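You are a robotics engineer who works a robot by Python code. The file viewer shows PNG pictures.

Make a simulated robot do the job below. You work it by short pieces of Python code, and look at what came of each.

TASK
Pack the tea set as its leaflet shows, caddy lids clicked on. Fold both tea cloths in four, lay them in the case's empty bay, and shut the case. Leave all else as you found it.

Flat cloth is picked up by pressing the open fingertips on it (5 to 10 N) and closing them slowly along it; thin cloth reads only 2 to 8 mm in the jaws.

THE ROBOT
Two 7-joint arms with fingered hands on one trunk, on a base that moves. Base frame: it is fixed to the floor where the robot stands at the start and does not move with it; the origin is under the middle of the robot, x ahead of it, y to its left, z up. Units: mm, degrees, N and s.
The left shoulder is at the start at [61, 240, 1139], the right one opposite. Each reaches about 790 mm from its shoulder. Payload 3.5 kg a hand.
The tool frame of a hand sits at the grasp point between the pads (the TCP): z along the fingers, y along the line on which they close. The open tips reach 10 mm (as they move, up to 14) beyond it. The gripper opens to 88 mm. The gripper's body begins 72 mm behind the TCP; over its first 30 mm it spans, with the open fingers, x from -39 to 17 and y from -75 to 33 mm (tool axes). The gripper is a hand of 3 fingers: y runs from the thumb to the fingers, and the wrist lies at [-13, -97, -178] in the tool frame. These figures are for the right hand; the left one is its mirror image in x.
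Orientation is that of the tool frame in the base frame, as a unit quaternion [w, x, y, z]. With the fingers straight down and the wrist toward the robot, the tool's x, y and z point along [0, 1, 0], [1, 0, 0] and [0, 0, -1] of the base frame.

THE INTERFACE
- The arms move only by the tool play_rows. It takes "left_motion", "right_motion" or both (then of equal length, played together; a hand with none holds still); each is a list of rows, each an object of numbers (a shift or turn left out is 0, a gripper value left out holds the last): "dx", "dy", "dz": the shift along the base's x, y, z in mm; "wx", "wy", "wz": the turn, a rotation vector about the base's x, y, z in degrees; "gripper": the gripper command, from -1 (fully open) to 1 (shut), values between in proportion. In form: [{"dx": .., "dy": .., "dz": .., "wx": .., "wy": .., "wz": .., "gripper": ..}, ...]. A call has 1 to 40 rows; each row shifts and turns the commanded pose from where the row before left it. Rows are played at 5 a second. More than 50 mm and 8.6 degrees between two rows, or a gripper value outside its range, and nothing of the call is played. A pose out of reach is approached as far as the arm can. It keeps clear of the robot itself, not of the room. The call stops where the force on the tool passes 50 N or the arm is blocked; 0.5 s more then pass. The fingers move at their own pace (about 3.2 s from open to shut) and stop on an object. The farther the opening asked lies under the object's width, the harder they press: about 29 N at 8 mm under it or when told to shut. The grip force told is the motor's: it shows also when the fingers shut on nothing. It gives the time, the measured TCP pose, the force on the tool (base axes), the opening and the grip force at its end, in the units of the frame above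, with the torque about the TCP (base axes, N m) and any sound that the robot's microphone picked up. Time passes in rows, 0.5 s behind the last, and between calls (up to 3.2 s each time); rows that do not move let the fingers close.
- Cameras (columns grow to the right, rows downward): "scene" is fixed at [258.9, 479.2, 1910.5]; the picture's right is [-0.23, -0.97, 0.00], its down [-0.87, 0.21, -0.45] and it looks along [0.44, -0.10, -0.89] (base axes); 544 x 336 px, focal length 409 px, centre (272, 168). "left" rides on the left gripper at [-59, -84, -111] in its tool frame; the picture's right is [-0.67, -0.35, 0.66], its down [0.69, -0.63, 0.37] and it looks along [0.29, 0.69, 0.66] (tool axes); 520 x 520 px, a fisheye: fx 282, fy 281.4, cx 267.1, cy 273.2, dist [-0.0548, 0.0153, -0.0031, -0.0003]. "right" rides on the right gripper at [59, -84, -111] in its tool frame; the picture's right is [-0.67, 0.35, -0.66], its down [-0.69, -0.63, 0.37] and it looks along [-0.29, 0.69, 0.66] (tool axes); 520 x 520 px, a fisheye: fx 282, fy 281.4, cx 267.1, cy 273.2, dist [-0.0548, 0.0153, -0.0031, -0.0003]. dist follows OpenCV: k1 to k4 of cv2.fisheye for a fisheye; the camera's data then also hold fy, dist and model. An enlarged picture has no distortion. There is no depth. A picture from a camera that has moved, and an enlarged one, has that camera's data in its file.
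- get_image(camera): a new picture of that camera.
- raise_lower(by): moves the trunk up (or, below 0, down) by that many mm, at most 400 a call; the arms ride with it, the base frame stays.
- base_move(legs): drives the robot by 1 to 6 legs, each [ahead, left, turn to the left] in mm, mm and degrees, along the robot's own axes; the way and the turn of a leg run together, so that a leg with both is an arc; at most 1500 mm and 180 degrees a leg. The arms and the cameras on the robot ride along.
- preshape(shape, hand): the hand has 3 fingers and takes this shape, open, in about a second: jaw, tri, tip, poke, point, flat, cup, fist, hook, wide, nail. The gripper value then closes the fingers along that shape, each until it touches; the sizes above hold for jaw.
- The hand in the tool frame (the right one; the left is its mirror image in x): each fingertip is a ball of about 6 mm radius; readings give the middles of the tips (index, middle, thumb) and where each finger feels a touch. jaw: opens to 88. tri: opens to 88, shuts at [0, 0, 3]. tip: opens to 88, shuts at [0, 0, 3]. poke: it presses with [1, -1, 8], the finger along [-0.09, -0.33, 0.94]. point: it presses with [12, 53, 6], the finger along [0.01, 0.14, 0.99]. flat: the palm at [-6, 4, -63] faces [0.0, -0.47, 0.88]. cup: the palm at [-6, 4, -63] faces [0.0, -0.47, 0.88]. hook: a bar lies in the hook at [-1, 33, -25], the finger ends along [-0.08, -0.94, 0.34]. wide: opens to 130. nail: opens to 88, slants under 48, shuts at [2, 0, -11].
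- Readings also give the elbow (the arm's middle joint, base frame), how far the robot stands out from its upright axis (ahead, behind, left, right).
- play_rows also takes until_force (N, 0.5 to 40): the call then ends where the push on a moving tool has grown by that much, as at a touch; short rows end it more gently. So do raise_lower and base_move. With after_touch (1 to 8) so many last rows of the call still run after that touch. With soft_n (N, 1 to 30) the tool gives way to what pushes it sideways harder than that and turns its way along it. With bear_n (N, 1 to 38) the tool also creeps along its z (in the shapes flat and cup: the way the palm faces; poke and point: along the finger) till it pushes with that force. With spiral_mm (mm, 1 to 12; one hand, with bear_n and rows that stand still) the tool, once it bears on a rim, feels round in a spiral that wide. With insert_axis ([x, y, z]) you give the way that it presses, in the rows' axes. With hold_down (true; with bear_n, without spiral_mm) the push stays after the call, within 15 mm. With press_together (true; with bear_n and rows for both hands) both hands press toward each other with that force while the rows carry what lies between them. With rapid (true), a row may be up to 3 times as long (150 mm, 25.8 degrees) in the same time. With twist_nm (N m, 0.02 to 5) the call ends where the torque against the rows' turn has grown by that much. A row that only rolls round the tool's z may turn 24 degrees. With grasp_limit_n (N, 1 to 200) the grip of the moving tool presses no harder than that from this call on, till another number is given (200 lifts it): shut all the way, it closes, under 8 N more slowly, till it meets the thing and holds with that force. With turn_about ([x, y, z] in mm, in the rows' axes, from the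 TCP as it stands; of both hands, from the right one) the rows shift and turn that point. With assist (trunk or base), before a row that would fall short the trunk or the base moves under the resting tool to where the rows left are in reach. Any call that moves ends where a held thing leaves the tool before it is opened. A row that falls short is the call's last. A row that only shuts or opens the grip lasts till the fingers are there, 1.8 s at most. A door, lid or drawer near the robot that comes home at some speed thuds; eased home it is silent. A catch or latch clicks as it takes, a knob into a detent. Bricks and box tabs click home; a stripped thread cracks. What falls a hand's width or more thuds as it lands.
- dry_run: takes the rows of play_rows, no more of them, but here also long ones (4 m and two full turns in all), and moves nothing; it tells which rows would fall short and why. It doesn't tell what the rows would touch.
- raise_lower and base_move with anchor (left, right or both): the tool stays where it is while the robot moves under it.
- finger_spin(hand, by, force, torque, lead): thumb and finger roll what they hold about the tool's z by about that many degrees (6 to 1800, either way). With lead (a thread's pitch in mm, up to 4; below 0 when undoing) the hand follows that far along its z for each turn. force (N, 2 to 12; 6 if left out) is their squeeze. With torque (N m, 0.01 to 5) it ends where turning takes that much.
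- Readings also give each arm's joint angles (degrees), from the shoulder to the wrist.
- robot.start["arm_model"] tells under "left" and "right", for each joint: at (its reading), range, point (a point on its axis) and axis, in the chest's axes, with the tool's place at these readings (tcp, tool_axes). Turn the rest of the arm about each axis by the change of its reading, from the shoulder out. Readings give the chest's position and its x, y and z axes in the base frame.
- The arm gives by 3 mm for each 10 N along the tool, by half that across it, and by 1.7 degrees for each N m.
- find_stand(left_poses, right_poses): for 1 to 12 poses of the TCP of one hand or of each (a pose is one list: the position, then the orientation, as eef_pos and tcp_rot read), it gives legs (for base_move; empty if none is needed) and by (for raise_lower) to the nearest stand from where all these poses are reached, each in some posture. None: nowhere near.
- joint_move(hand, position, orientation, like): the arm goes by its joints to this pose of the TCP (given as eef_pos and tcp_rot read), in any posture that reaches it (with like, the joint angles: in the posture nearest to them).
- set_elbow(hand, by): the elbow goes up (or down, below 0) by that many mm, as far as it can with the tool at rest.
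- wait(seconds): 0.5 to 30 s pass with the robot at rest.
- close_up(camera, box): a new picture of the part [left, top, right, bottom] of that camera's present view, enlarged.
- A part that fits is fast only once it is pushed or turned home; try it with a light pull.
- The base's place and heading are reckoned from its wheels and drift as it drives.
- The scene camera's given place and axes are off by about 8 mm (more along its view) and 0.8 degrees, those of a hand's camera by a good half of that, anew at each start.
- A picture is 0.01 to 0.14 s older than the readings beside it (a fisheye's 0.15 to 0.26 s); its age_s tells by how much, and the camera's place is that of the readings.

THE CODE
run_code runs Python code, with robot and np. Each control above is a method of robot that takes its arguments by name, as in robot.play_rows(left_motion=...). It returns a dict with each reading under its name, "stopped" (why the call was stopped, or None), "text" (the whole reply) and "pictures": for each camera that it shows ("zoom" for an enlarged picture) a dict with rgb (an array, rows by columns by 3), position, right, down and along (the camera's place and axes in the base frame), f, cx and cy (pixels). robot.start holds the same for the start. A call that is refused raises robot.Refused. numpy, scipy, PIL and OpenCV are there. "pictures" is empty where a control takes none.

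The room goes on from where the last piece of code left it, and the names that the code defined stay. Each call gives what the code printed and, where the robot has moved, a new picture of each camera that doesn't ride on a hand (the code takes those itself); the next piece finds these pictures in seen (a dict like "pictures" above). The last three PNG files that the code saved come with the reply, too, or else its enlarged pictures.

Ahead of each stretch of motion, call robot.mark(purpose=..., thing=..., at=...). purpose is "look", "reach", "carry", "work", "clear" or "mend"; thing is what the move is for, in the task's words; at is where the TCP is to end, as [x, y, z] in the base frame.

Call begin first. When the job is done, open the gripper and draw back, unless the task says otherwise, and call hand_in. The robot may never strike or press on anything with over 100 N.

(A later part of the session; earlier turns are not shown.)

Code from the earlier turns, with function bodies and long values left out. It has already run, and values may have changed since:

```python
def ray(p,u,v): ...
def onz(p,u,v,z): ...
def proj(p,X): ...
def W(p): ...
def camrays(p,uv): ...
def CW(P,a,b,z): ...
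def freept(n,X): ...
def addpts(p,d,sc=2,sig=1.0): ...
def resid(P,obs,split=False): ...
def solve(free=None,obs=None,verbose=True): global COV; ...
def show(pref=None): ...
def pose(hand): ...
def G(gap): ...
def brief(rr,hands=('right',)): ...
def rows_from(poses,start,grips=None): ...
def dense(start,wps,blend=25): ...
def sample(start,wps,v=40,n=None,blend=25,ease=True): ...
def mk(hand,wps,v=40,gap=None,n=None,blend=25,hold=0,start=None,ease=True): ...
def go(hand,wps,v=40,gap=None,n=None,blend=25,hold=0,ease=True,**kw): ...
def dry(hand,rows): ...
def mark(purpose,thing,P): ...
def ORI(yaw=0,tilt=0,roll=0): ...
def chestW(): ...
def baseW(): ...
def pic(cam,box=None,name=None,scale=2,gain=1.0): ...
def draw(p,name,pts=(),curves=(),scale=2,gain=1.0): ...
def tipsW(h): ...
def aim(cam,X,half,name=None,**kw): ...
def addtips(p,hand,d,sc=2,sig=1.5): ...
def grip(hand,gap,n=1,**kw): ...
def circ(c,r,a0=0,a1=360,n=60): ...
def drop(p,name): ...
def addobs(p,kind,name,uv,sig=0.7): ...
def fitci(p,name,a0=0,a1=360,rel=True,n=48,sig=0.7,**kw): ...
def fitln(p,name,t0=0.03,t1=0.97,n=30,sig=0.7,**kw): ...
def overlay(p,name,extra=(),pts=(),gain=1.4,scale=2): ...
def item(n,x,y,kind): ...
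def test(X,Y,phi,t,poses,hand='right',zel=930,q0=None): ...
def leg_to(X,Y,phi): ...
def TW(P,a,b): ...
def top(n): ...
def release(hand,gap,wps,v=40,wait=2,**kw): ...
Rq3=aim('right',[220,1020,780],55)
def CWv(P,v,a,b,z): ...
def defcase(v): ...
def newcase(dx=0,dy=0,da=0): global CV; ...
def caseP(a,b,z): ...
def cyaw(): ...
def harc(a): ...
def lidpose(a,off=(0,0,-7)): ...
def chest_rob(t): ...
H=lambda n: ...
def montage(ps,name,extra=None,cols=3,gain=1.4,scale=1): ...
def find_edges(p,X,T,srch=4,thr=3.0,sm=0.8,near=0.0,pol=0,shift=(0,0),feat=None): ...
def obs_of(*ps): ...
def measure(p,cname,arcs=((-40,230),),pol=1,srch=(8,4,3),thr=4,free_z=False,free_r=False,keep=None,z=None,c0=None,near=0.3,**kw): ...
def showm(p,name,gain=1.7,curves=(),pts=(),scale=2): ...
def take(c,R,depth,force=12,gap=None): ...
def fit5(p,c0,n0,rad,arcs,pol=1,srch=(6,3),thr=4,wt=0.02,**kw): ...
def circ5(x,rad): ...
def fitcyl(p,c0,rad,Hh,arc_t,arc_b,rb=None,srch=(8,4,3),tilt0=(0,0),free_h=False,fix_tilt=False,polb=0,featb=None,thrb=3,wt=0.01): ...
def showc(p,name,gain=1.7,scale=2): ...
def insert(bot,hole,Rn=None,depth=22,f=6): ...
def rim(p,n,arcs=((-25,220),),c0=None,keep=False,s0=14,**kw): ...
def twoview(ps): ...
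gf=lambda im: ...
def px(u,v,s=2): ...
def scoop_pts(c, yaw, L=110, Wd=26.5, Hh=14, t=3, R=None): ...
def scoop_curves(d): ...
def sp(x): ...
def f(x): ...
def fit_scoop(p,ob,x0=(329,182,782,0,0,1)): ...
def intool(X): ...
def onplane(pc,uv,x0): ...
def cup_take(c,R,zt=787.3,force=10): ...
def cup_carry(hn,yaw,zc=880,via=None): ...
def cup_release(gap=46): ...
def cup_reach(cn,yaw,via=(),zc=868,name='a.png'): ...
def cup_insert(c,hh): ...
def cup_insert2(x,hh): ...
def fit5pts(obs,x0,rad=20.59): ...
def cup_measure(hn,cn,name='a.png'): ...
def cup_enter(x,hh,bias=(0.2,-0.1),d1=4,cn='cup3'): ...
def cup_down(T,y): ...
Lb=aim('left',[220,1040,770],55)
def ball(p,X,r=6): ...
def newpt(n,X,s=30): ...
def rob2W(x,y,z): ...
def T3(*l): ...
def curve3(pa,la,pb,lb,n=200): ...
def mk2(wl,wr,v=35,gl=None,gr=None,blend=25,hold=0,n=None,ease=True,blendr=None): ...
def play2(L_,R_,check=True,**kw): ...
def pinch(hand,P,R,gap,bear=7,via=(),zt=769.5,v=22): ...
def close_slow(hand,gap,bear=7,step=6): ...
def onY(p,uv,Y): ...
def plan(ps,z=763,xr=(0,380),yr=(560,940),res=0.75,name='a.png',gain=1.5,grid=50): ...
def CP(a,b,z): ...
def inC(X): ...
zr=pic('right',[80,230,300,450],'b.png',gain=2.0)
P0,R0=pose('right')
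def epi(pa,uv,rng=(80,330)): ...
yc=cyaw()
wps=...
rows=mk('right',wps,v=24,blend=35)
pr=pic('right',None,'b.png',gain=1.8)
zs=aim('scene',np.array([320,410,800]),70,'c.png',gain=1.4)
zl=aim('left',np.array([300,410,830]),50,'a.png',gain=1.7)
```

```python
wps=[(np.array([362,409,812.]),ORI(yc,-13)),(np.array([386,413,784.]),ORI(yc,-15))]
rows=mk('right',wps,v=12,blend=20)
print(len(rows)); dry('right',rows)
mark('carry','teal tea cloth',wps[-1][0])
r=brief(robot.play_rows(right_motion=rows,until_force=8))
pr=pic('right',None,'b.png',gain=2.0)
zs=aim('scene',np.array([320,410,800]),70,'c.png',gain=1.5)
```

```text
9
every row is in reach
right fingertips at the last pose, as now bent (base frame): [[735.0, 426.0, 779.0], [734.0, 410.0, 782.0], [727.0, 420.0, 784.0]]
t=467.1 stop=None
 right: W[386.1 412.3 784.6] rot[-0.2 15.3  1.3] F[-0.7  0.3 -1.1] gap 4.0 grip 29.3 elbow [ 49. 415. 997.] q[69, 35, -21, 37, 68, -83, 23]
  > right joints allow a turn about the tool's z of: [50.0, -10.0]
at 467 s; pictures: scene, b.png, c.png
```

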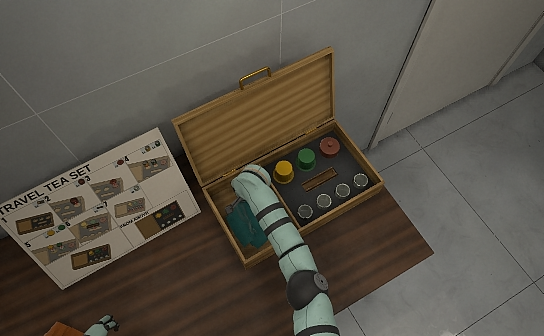

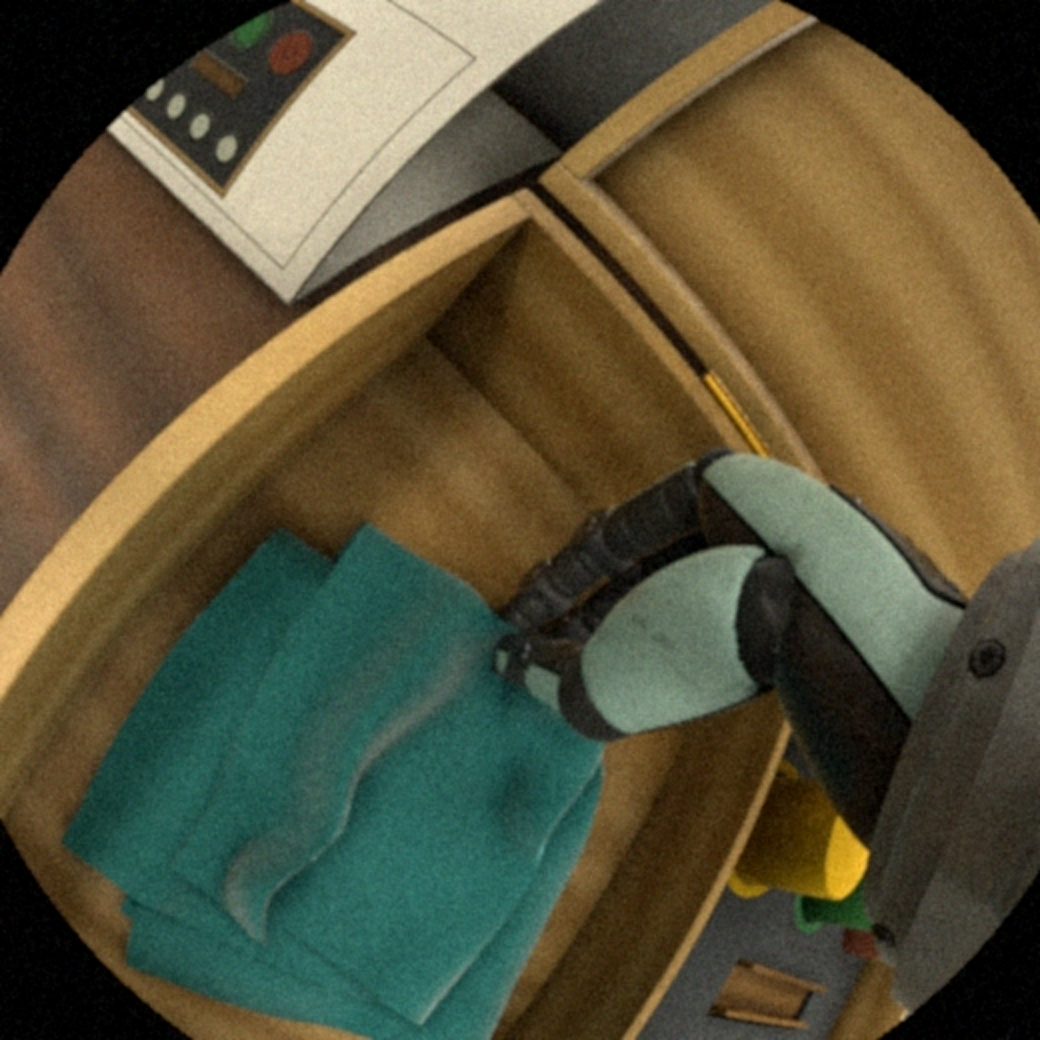

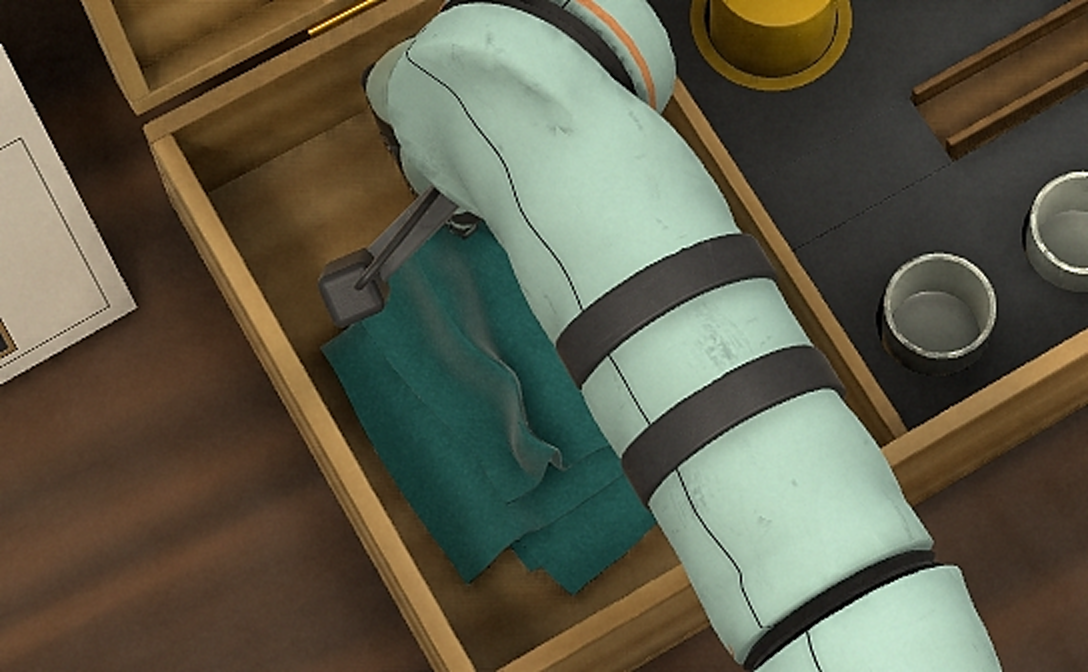

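```python
plan([pr,zs],z=767,xr=(200,470),yr=(310,520),res=0.45,name='a.png',gain=2.0)
for nm,a,b in [('N (upper half)',(64,842),(470,584)),('F',(127,962),(575,594)),('near top corner',(168,873),(505,505)),('inner apex',(278,528),(321,350)),('pleat',(262,942),(565,468))]:
    X,e=T3((pr,a),(zs,b)); print(nm,X.round(),e,onz(W(pr),*px(*a),768).round())
z2=pic('right',[20,340,200,520],'b.png',gain=2.4)
```

```text
N (upper half) [262. 474. 766.] [1.0, 1.0] [263. 473. 768.]
F [240. 442. 765.] [1.5, 1.5] [242. 441. 768.]
near top corner [280. 449. 774.] [1.8, 1.8] [278. 446. 768.]
inner apex [372. 482. 759.] [0.9, 0.9] [371. 482. 768.]
pleat [280. 422. 780.] [3.4, 3.4] [276. 414. 768.]
at 467 s; pictures: a.png, b.png
```

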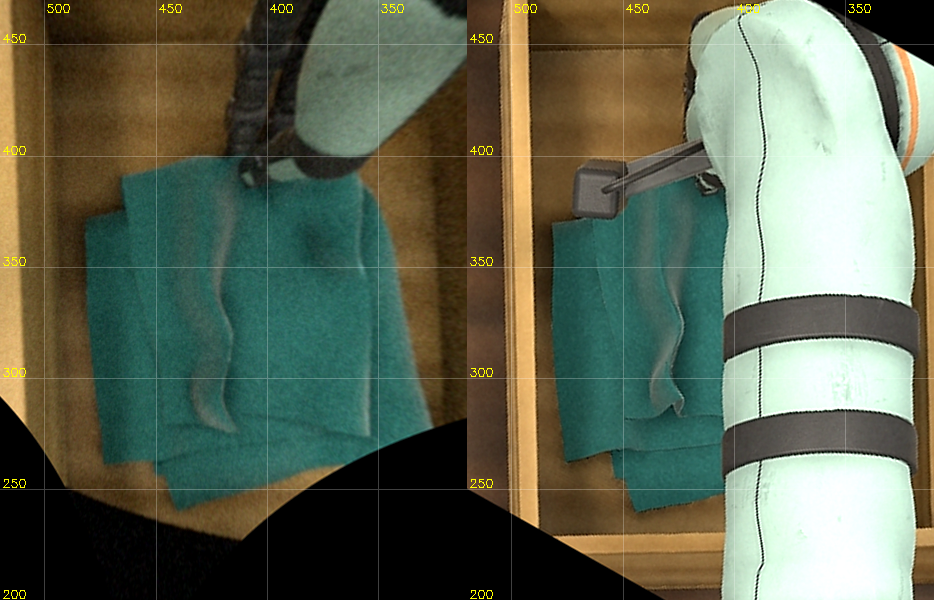

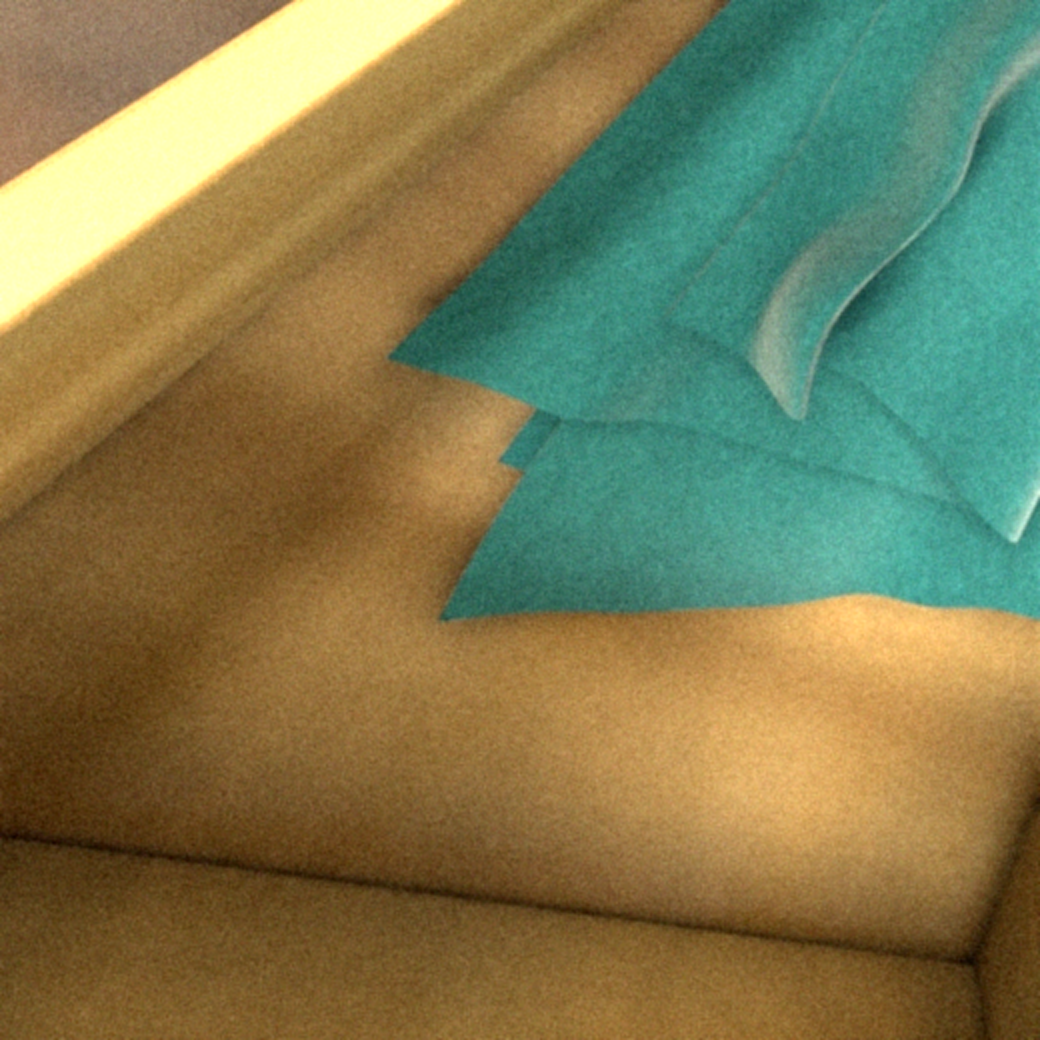

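```python
P0,R0=pose('right')
wps=[(P0+[0,0,25],ORI(yc,-10)),(np.array([365,412,880.]),ORI(yc,0))]
mark('clear','teal tea cloth',wps[-1][0])
r=release('right',24,wps,v=16,wait=2,blend=15)
pr=pic('right',None,'b.png',gain=2.0)
zs=aim('scene',np.array([320,410,800]),70,'c.png',gain=1.5)
plan([pr,zs],z=768,xr=(200,470),yr=(310,520),res=0.45,name='a.png',gain=2.0)
```

```text
t=471.2 stop=None
 right: W[365.1 413.  880. ] rot[ 0.3 -0.   0.8] F[-1.2 -0.6 -2.1] gap 25.2 grip 0.1 elbow [ -4. 344. 973.] q[56, 47, -15, 76, 70, -89, 41]
  > right joints allow a turn about the tool's z of: [100.0, -60.0]
at 471 s; pictures: scene, b.png, c.png, a.png
```

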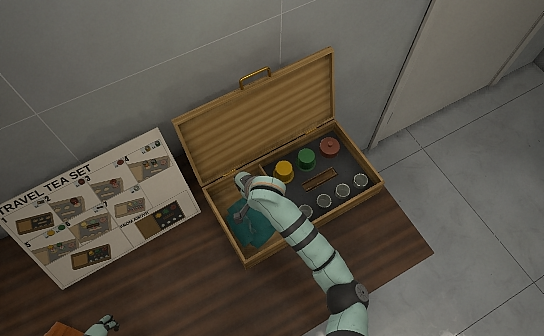

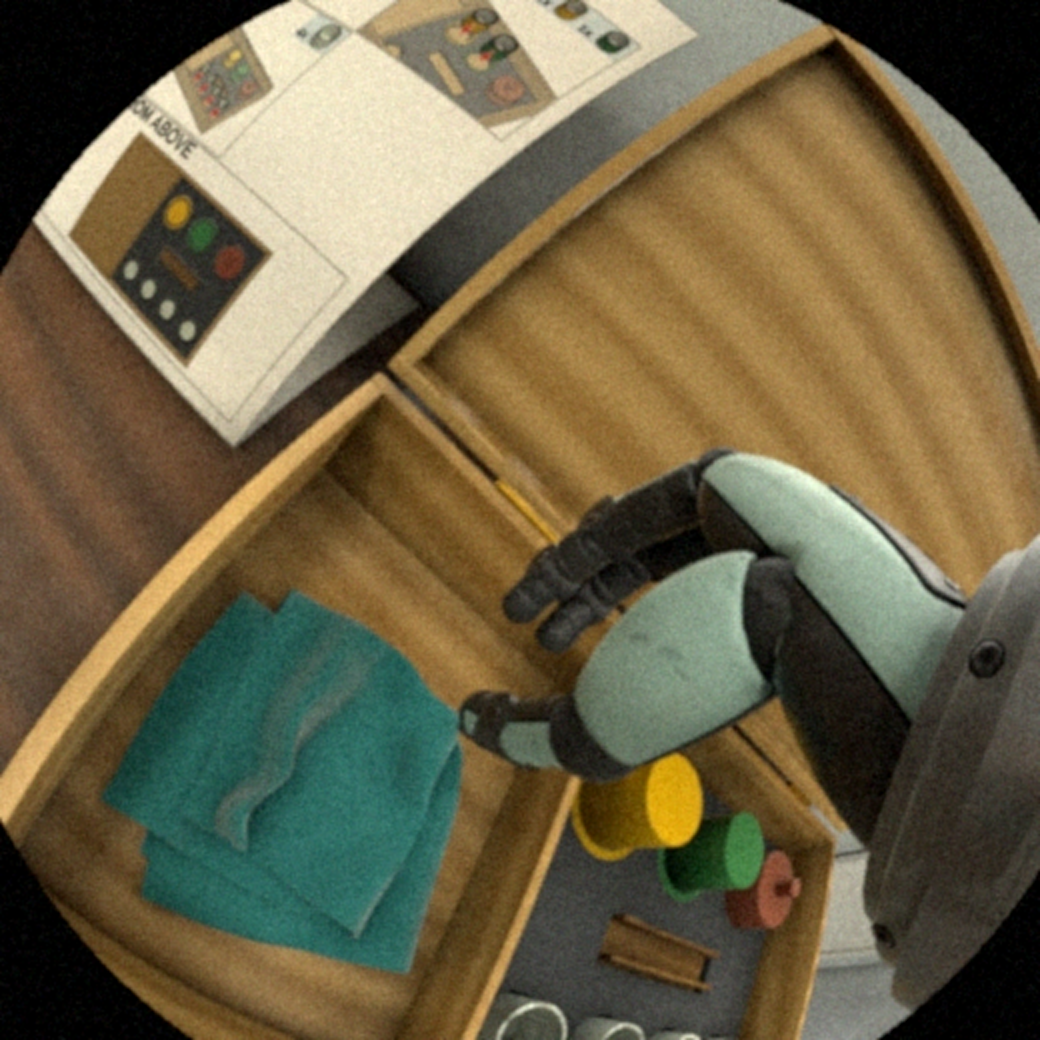

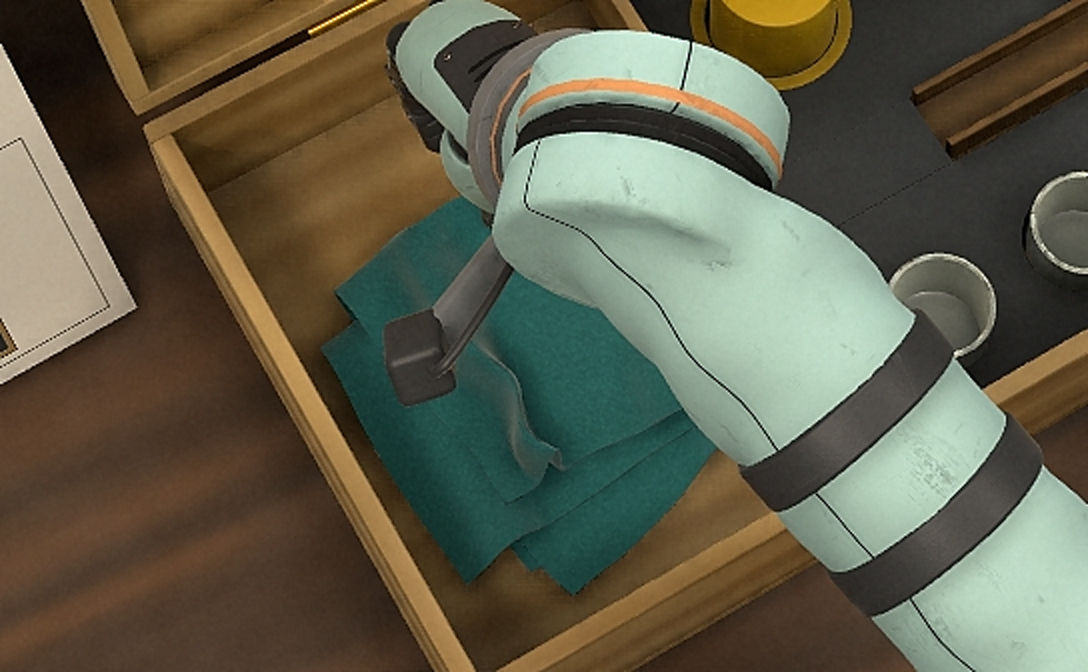

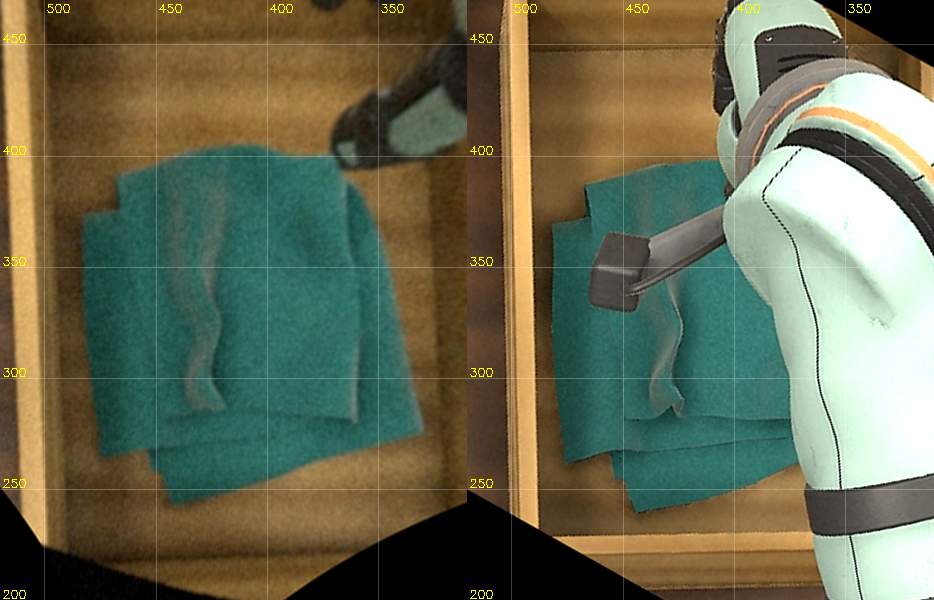

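```python
z2=aim('right',np.array([285,370,772]),55,'a.png',gain=2.5)
z3=aim('right',np.array([275,440,772]),50,'b.png',gain=2.5)
z4=aim('right',np.array([380,420,772]),65,'c.png',gain=2.5)
```

```text
at 471 s; pictures: a.png, b.png, c.png
```

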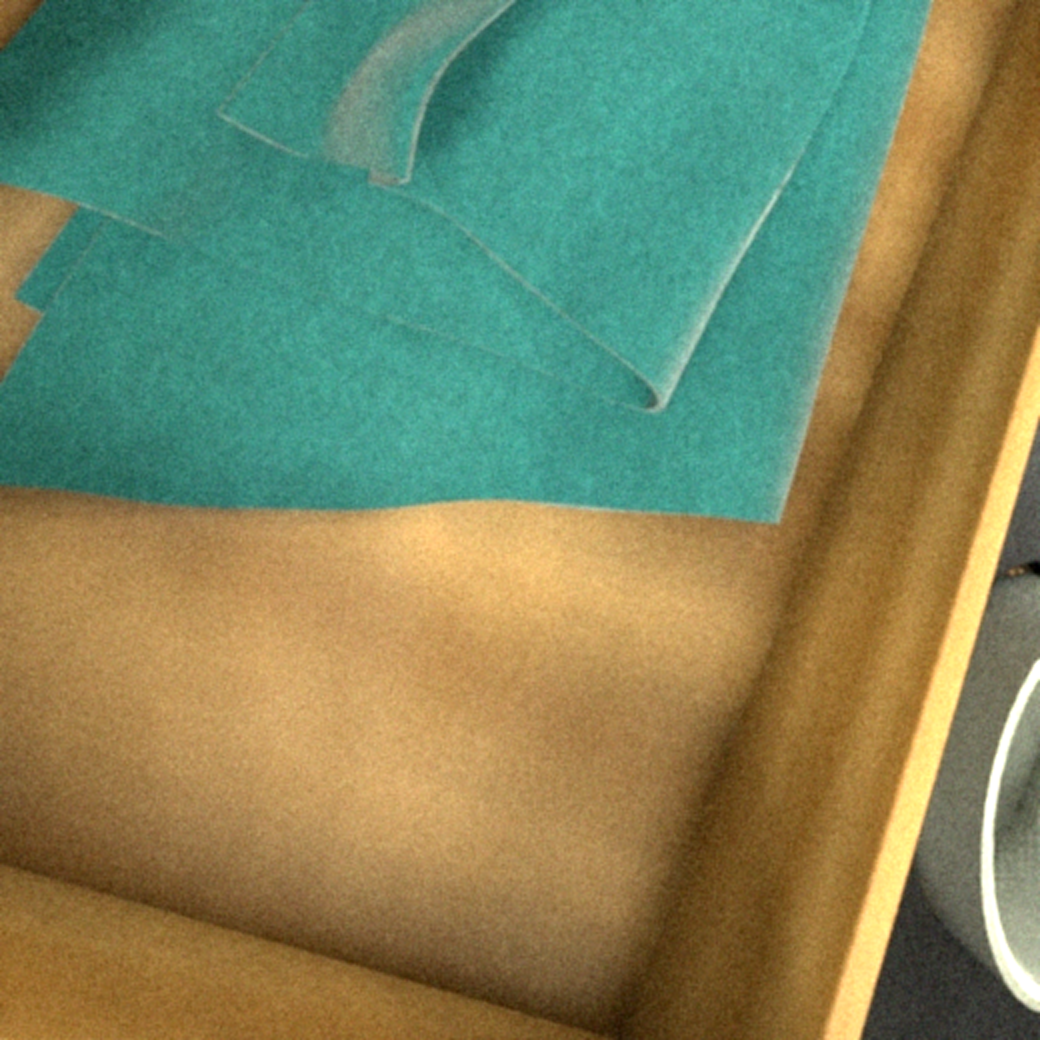

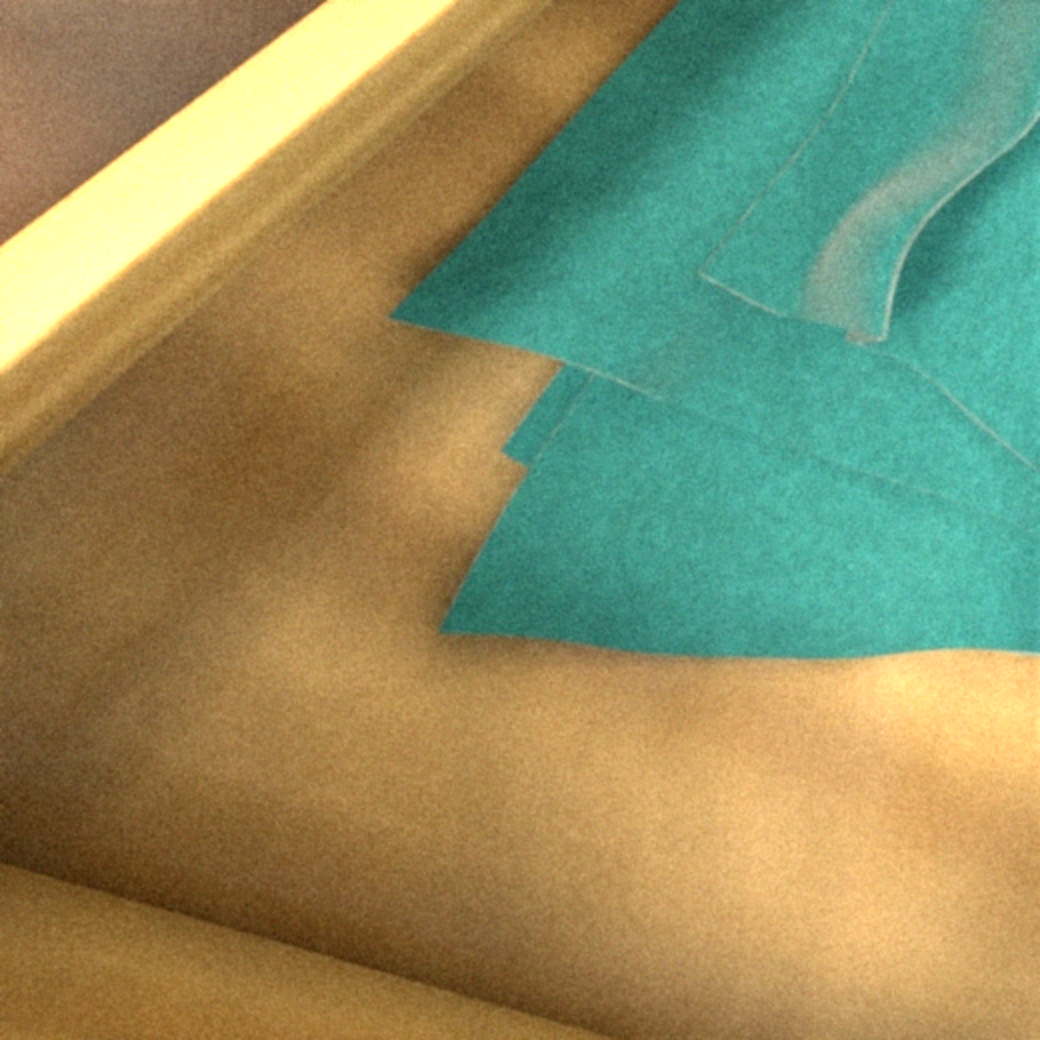

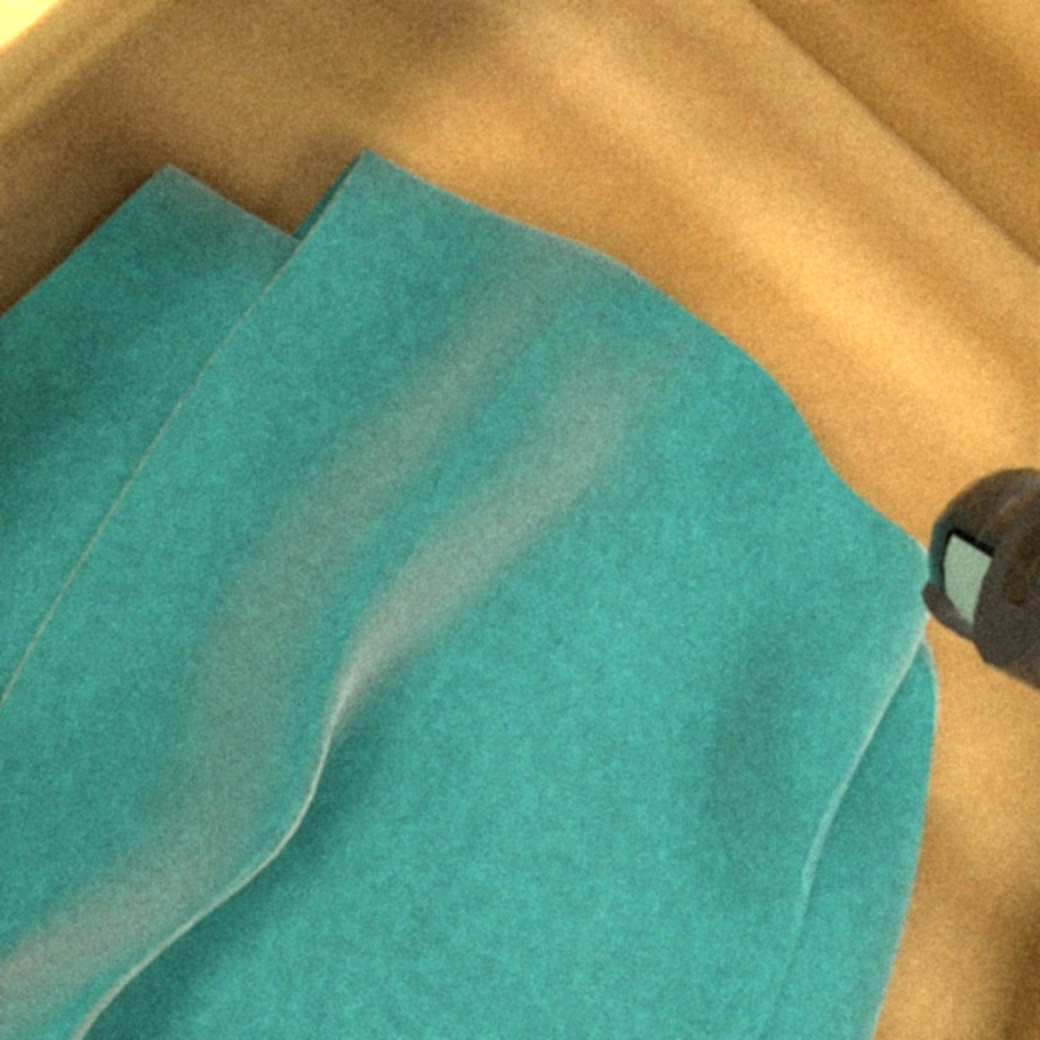

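```python
z1=pic('left',[200,400,420,520],'a.png',gain=1.7)
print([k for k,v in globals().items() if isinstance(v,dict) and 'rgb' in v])
print(robot.start['arm_model']['left'] if False else [ (j['range']) for j in robot.start['arm_model']['left']['joints']] if 'joints' in robot.start['arm_model']['left'] else robot.start['arm_model']['left'])
```

```text
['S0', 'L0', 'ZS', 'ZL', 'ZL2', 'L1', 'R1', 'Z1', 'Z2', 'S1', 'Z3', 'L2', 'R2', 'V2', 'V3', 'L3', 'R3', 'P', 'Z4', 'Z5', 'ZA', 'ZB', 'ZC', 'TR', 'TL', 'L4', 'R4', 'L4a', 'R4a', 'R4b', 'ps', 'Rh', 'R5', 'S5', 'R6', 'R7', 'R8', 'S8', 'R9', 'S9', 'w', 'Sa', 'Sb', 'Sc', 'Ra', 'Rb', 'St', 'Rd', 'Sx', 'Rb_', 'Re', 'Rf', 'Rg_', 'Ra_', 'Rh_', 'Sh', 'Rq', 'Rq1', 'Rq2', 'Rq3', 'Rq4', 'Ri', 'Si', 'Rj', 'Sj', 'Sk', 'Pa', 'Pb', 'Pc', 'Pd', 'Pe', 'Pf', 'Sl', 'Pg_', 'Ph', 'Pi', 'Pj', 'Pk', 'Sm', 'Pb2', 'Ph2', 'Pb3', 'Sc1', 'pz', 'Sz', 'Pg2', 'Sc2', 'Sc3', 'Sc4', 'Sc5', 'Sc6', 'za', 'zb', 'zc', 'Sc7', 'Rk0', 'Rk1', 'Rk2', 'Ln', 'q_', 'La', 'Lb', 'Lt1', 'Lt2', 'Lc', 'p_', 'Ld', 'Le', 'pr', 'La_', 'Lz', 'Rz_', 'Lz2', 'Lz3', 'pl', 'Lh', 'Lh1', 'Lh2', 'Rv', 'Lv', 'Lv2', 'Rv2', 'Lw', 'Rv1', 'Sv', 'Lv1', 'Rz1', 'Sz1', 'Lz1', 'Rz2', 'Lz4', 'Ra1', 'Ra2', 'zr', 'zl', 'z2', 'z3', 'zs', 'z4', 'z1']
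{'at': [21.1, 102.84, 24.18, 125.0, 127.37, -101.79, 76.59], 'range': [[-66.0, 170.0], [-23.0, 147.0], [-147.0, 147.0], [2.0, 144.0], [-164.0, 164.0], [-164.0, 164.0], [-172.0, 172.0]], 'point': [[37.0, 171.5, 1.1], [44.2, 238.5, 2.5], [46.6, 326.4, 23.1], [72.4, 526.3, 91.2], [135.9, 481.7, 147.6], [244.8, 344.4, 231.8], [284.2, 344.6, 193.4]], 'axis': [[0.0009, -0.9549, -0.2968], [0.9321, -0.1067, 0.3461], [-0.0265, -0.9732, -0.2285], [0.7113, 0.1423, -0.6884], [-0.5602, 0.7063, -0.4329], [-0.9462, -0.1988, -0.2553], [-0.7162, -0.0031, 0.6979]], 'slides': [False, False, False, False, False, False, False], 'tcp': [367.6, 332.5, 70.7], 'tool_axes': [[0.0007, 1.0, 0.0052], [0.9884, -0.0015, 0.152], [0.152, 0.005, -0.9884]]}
at 471 s; pictures: a.png
```

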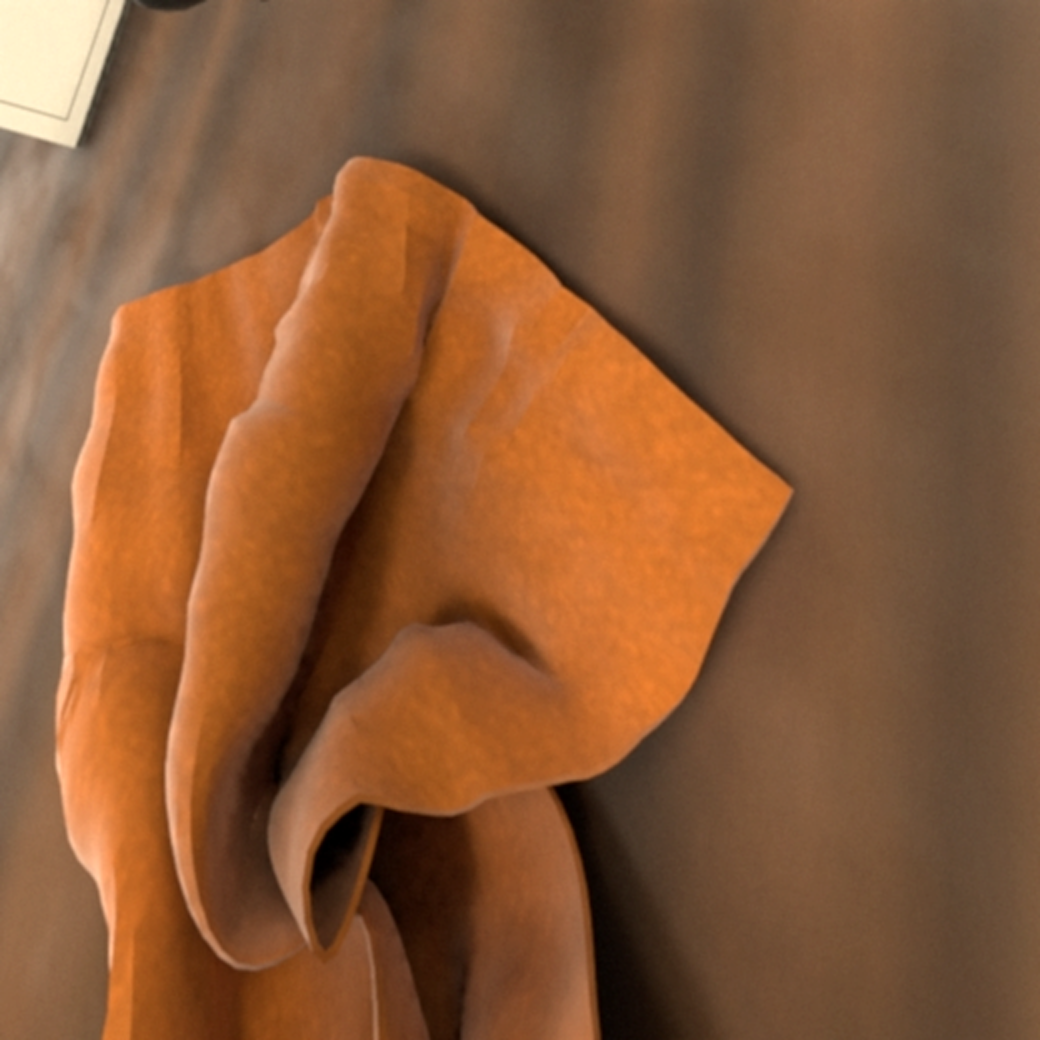

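```python
def ofrac(p):
    im=np.asarray(p['rgb']).astype(float); r,g,b_=im[...,0],im[...,1],im[...,2]
    return ((r>1.9*g)&(r>90)&(g>1.5*b_)).mean()
c=sorted([(round(ofrac(v),3),k) for k,v in list(globals().items()) if isinstance(v,dict) and 'rgb' in v],reverse=True)[:10]
print(c)
for _,k in c[:8]: print(k,W(globals()[k])['position'].round())
ks=[k for _,k in c if k!='z1'][:3]
for k,n in zip(ks,'abc'): draw(globals()[k],n+'.png',gain=1.6)
```

```text
[(np.float64(0.025), 'Sc'), (np.float64(0.014), 'Lb'), (np.float64(0.013), 'q_'), (np.float64(0.013), 'ZL2'), (np.float64(0.011), 'z1'), (np.float64(0.004), 'Ld'), (np.float64(0.003), 'Lv1'), (np.float64(0.002), 'Rz_'), (np.float64(0.002), 'Rq3'), (np.float64(0.002), 'Lz')]
Sc [ -42.  567. 1899.]
Lb [-197.  695. 1277.]
Traceback (most recent call last):
  File "code214", line 6, in <module>
    for _,k in c[:8]: print(k,W(globals()[k])['position'].round())
                              ~^^^^^^^^^^^^^^
  File "code36", line 30, in W
    o,R=campose(p); q=dict(p); q.update(position=o,right=R[:,0],down=R[:,1],along=R[:,2]); return q
        ~~~~~~~^^^
  File "code36", line 23, in campose
    P=PAR if P is None else P; c=p['cam']
                                 ~^^^^^^^
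KeyError: 'cam'
at 471 s; pictures: none, as the robot has not moved
```

```python
Co=np.array([200,1030,775.])
L_=[]
for k,v in list(globals().items()):
    if isinstance(v,dict) and 'rgb' in v and 'cam' in v:
        w_=W(v); d=Co-w_['position']
        if d@w_['along']<=0: continue
        uv=proj(w_,Co)[0]; H_,W_=np.asarray(v['rgb']).shape[:2]
        if 30<uv[0]<W_-30 and 30<uv[1]<H_-30: L_.append((round(v['f']/np.linalg.norm(d),2),k,w_['position'].round().tolist()))
L_.sort(reverse=True); print(L_)
for (_,k,_p),n in zip(L_[:3],'abc'): draw(globals()[k],n+'.png',gain=1.6)
```

```text
[(np.float64(1.66), 'Lb', [-197.0, 695.0, 1277.0]), (np.float64(1.48), 'Rq3', [11.0, 573.0, 1060.0]), (np.float64(1.39), 'z1', [79.0, 880.0, 973.0]), (np.float64(0.86), 'Rv1', [26.0, 760.0, 1149.0]), (np.float64(0.69), 'Rk2', [-6.0, 513.0, 936.0]), (np.float64(0.6), 'La_', [3.0, 1031.0, 1277.0]), (np.float64(0.56), 'p_', [-6.0, 513.0, 936.0]), (np.float64(0.56), 'Rk1', [-6.0, 513.0, 936.0]), (np.float64(0.55), 'Rv', [-1.0, 609.0, 994.0]), (np.float64(0.49), 'Rq', [11.0, 573.0, 1060.0]), (np.float64(0.49), 'Rk0', [-6.0, 513.0, 936.0]), (np.float64(0.41), 'L4', [-74.0, 598.0, 1233.0]), (np.float64(0.39), 'Ln', [-197.0, 695.0, 1277.0])]
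at 471 s; pictures: a.png, b.png, c.png
```

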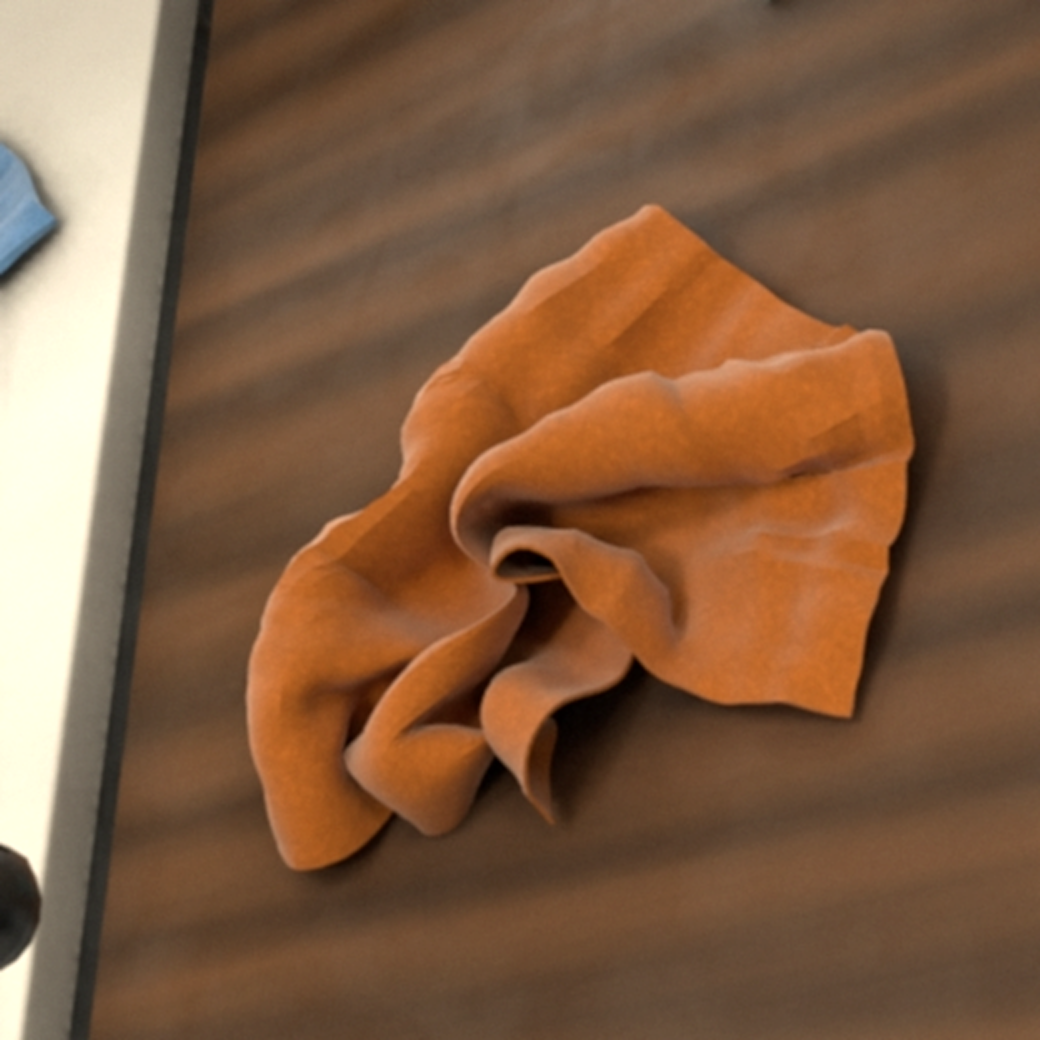

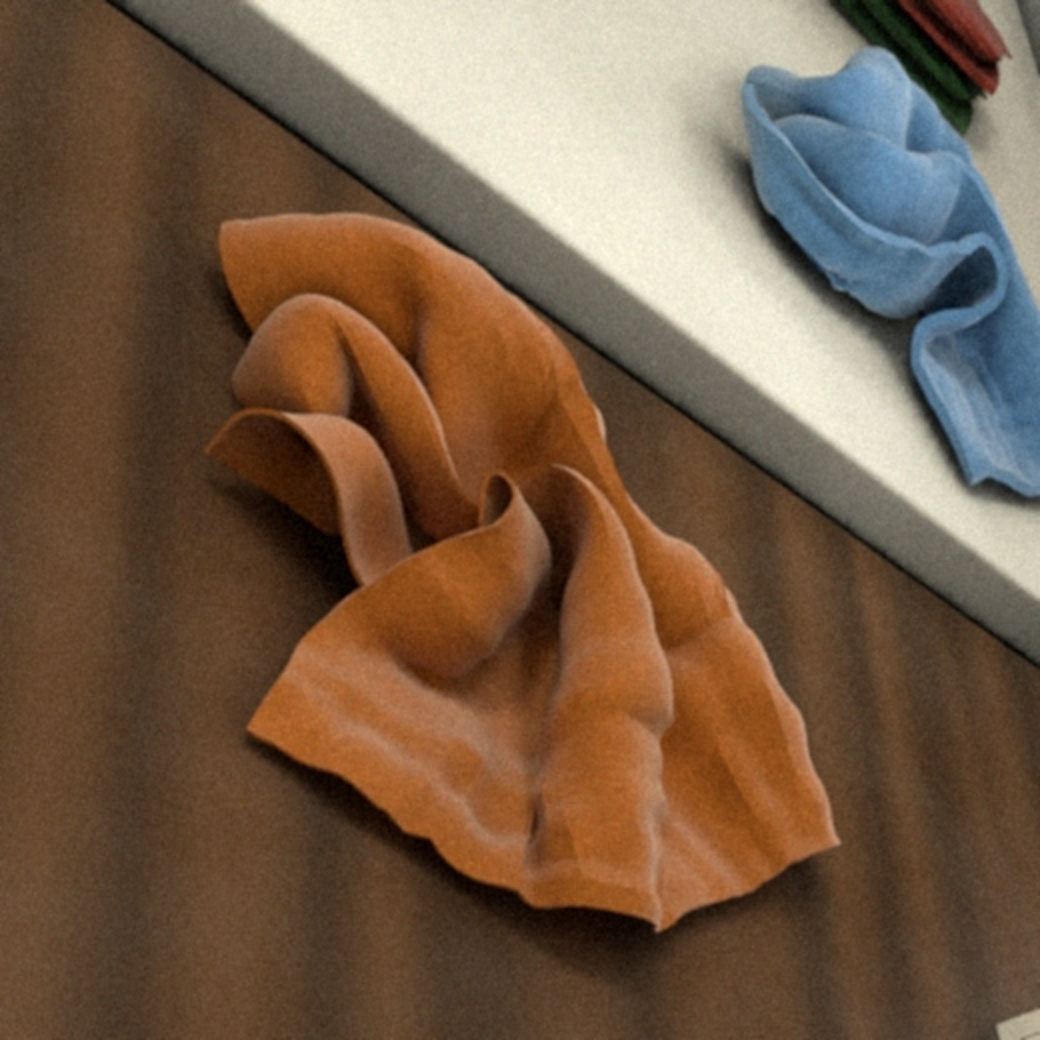

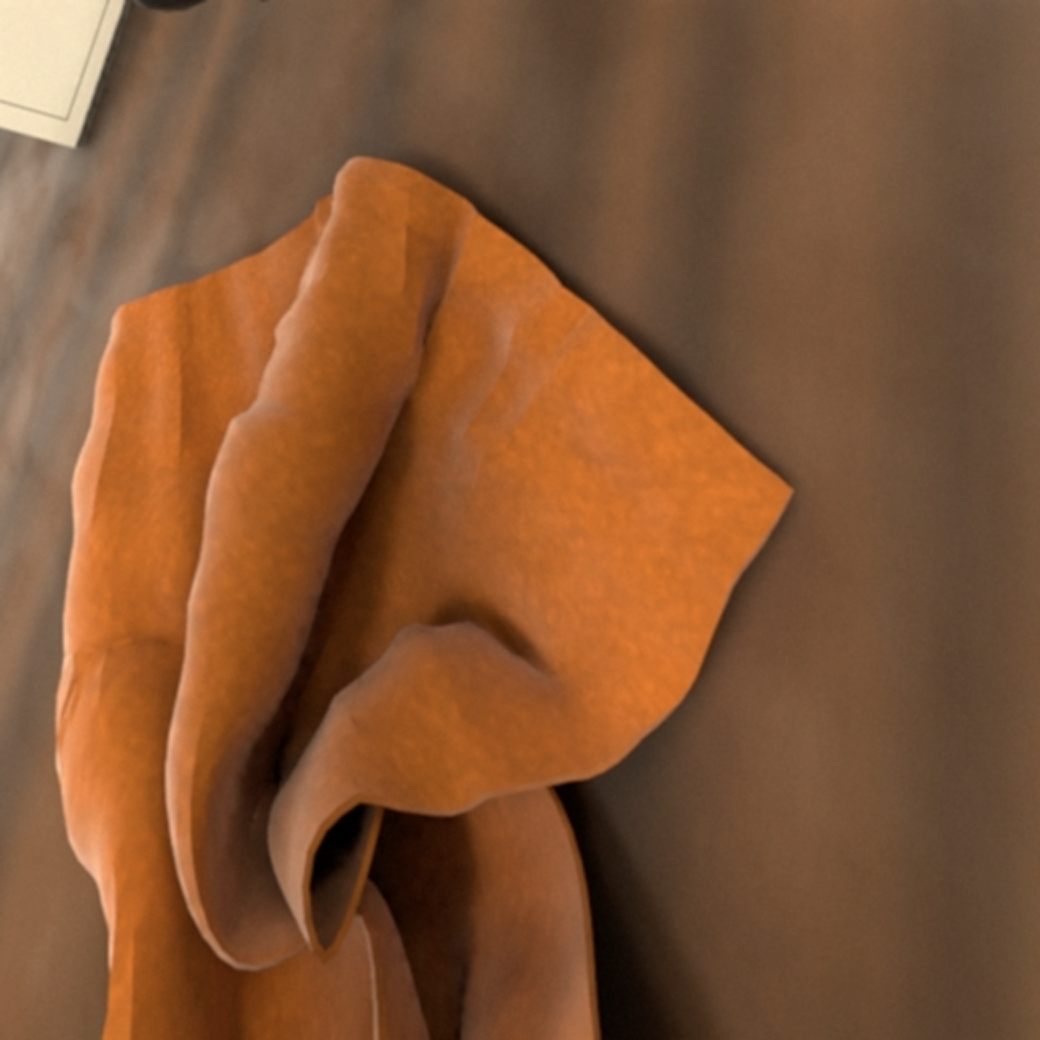

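```python
print('oC',T3((Lb,(553,824)),(Rq3,(207,451))))
ptsA=[(553,824),(541,810),(531,795),(527,770),(531,745),(545,718),(570,702),(600,692),(622,680),(633,658)]
polyB=[(207,451),(222,430),(245,411),(275,414),(300,428),(325,455),(338,490),(343,535),(353,570),(362,586)]
out=curve3(Lb,ptsA,Rq3,polyB)
print(np.round(out) if out is not None else None)
print('lower edge',T3((Lb,(556,725)),(Rq3,(337,535))),T3((Lb,(550,775)),(Rq3,(270,495))))
print('oA',T3((Lb,(852,717)),(Rq3,(247,731)),(z1,(793,490))))
print('oB',T3((Lb,(655,205)),(Rq3,(840,843)),(z1,(120,306))))
```

```text
oC (array([ 122.5, 1014.6,  767.4]), [0.5, 0.5])
(553, 824) [ 122.2 1014.5  767.1] 0.9
(541, 810) [ 123.7 1014.6  773.4] 0.0
(531, 795) [ 125.3 1014.1  779.5] 0.1
(527, 770) [ 129.  1011.2  786.6] 0.1
(531, 745) [ 134.  1007.9  790.3] 0.0
(545, 718) [ 140.1 1002.8  791.9] 0.0
(570, 702) [138.  990.8 798.8] 0.0
(600, 692) [131.1 975.6 809.2] 0.1
(622, 680) [128.5 965.6 815.3] 0.0
(633, 658) [138.9 966.6 808.5] 1.4
[[ 122. 1015.  767.]
 [ 124. 1015.  773.]
 [ 125. 1014.  780.]
 [ 129. 1011.  787.]
 [ 134. 1008.  790.]
 [ 140. 1003.  792.]
 [ 138.  991.  799.]
 [ 131.  976.  809.]
 [ 128.  966.  815.]
 [ 139.  967.  808.]]
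lower edge (array([ 159.1, 1018.9,  761.4]), [0.9, 0.9]) (array([ 141.1, 1018.9,  762.7]), [0.0, 0.0])
oA (array([132.8, 927.5, 765.1]), [0.8, 0.3, 0.9])
oB (array([314.3, 978.2, 781.3]), [0.2, 0.5, 0.4])
at 471 s; pictures: none, as the robot has not moved
```

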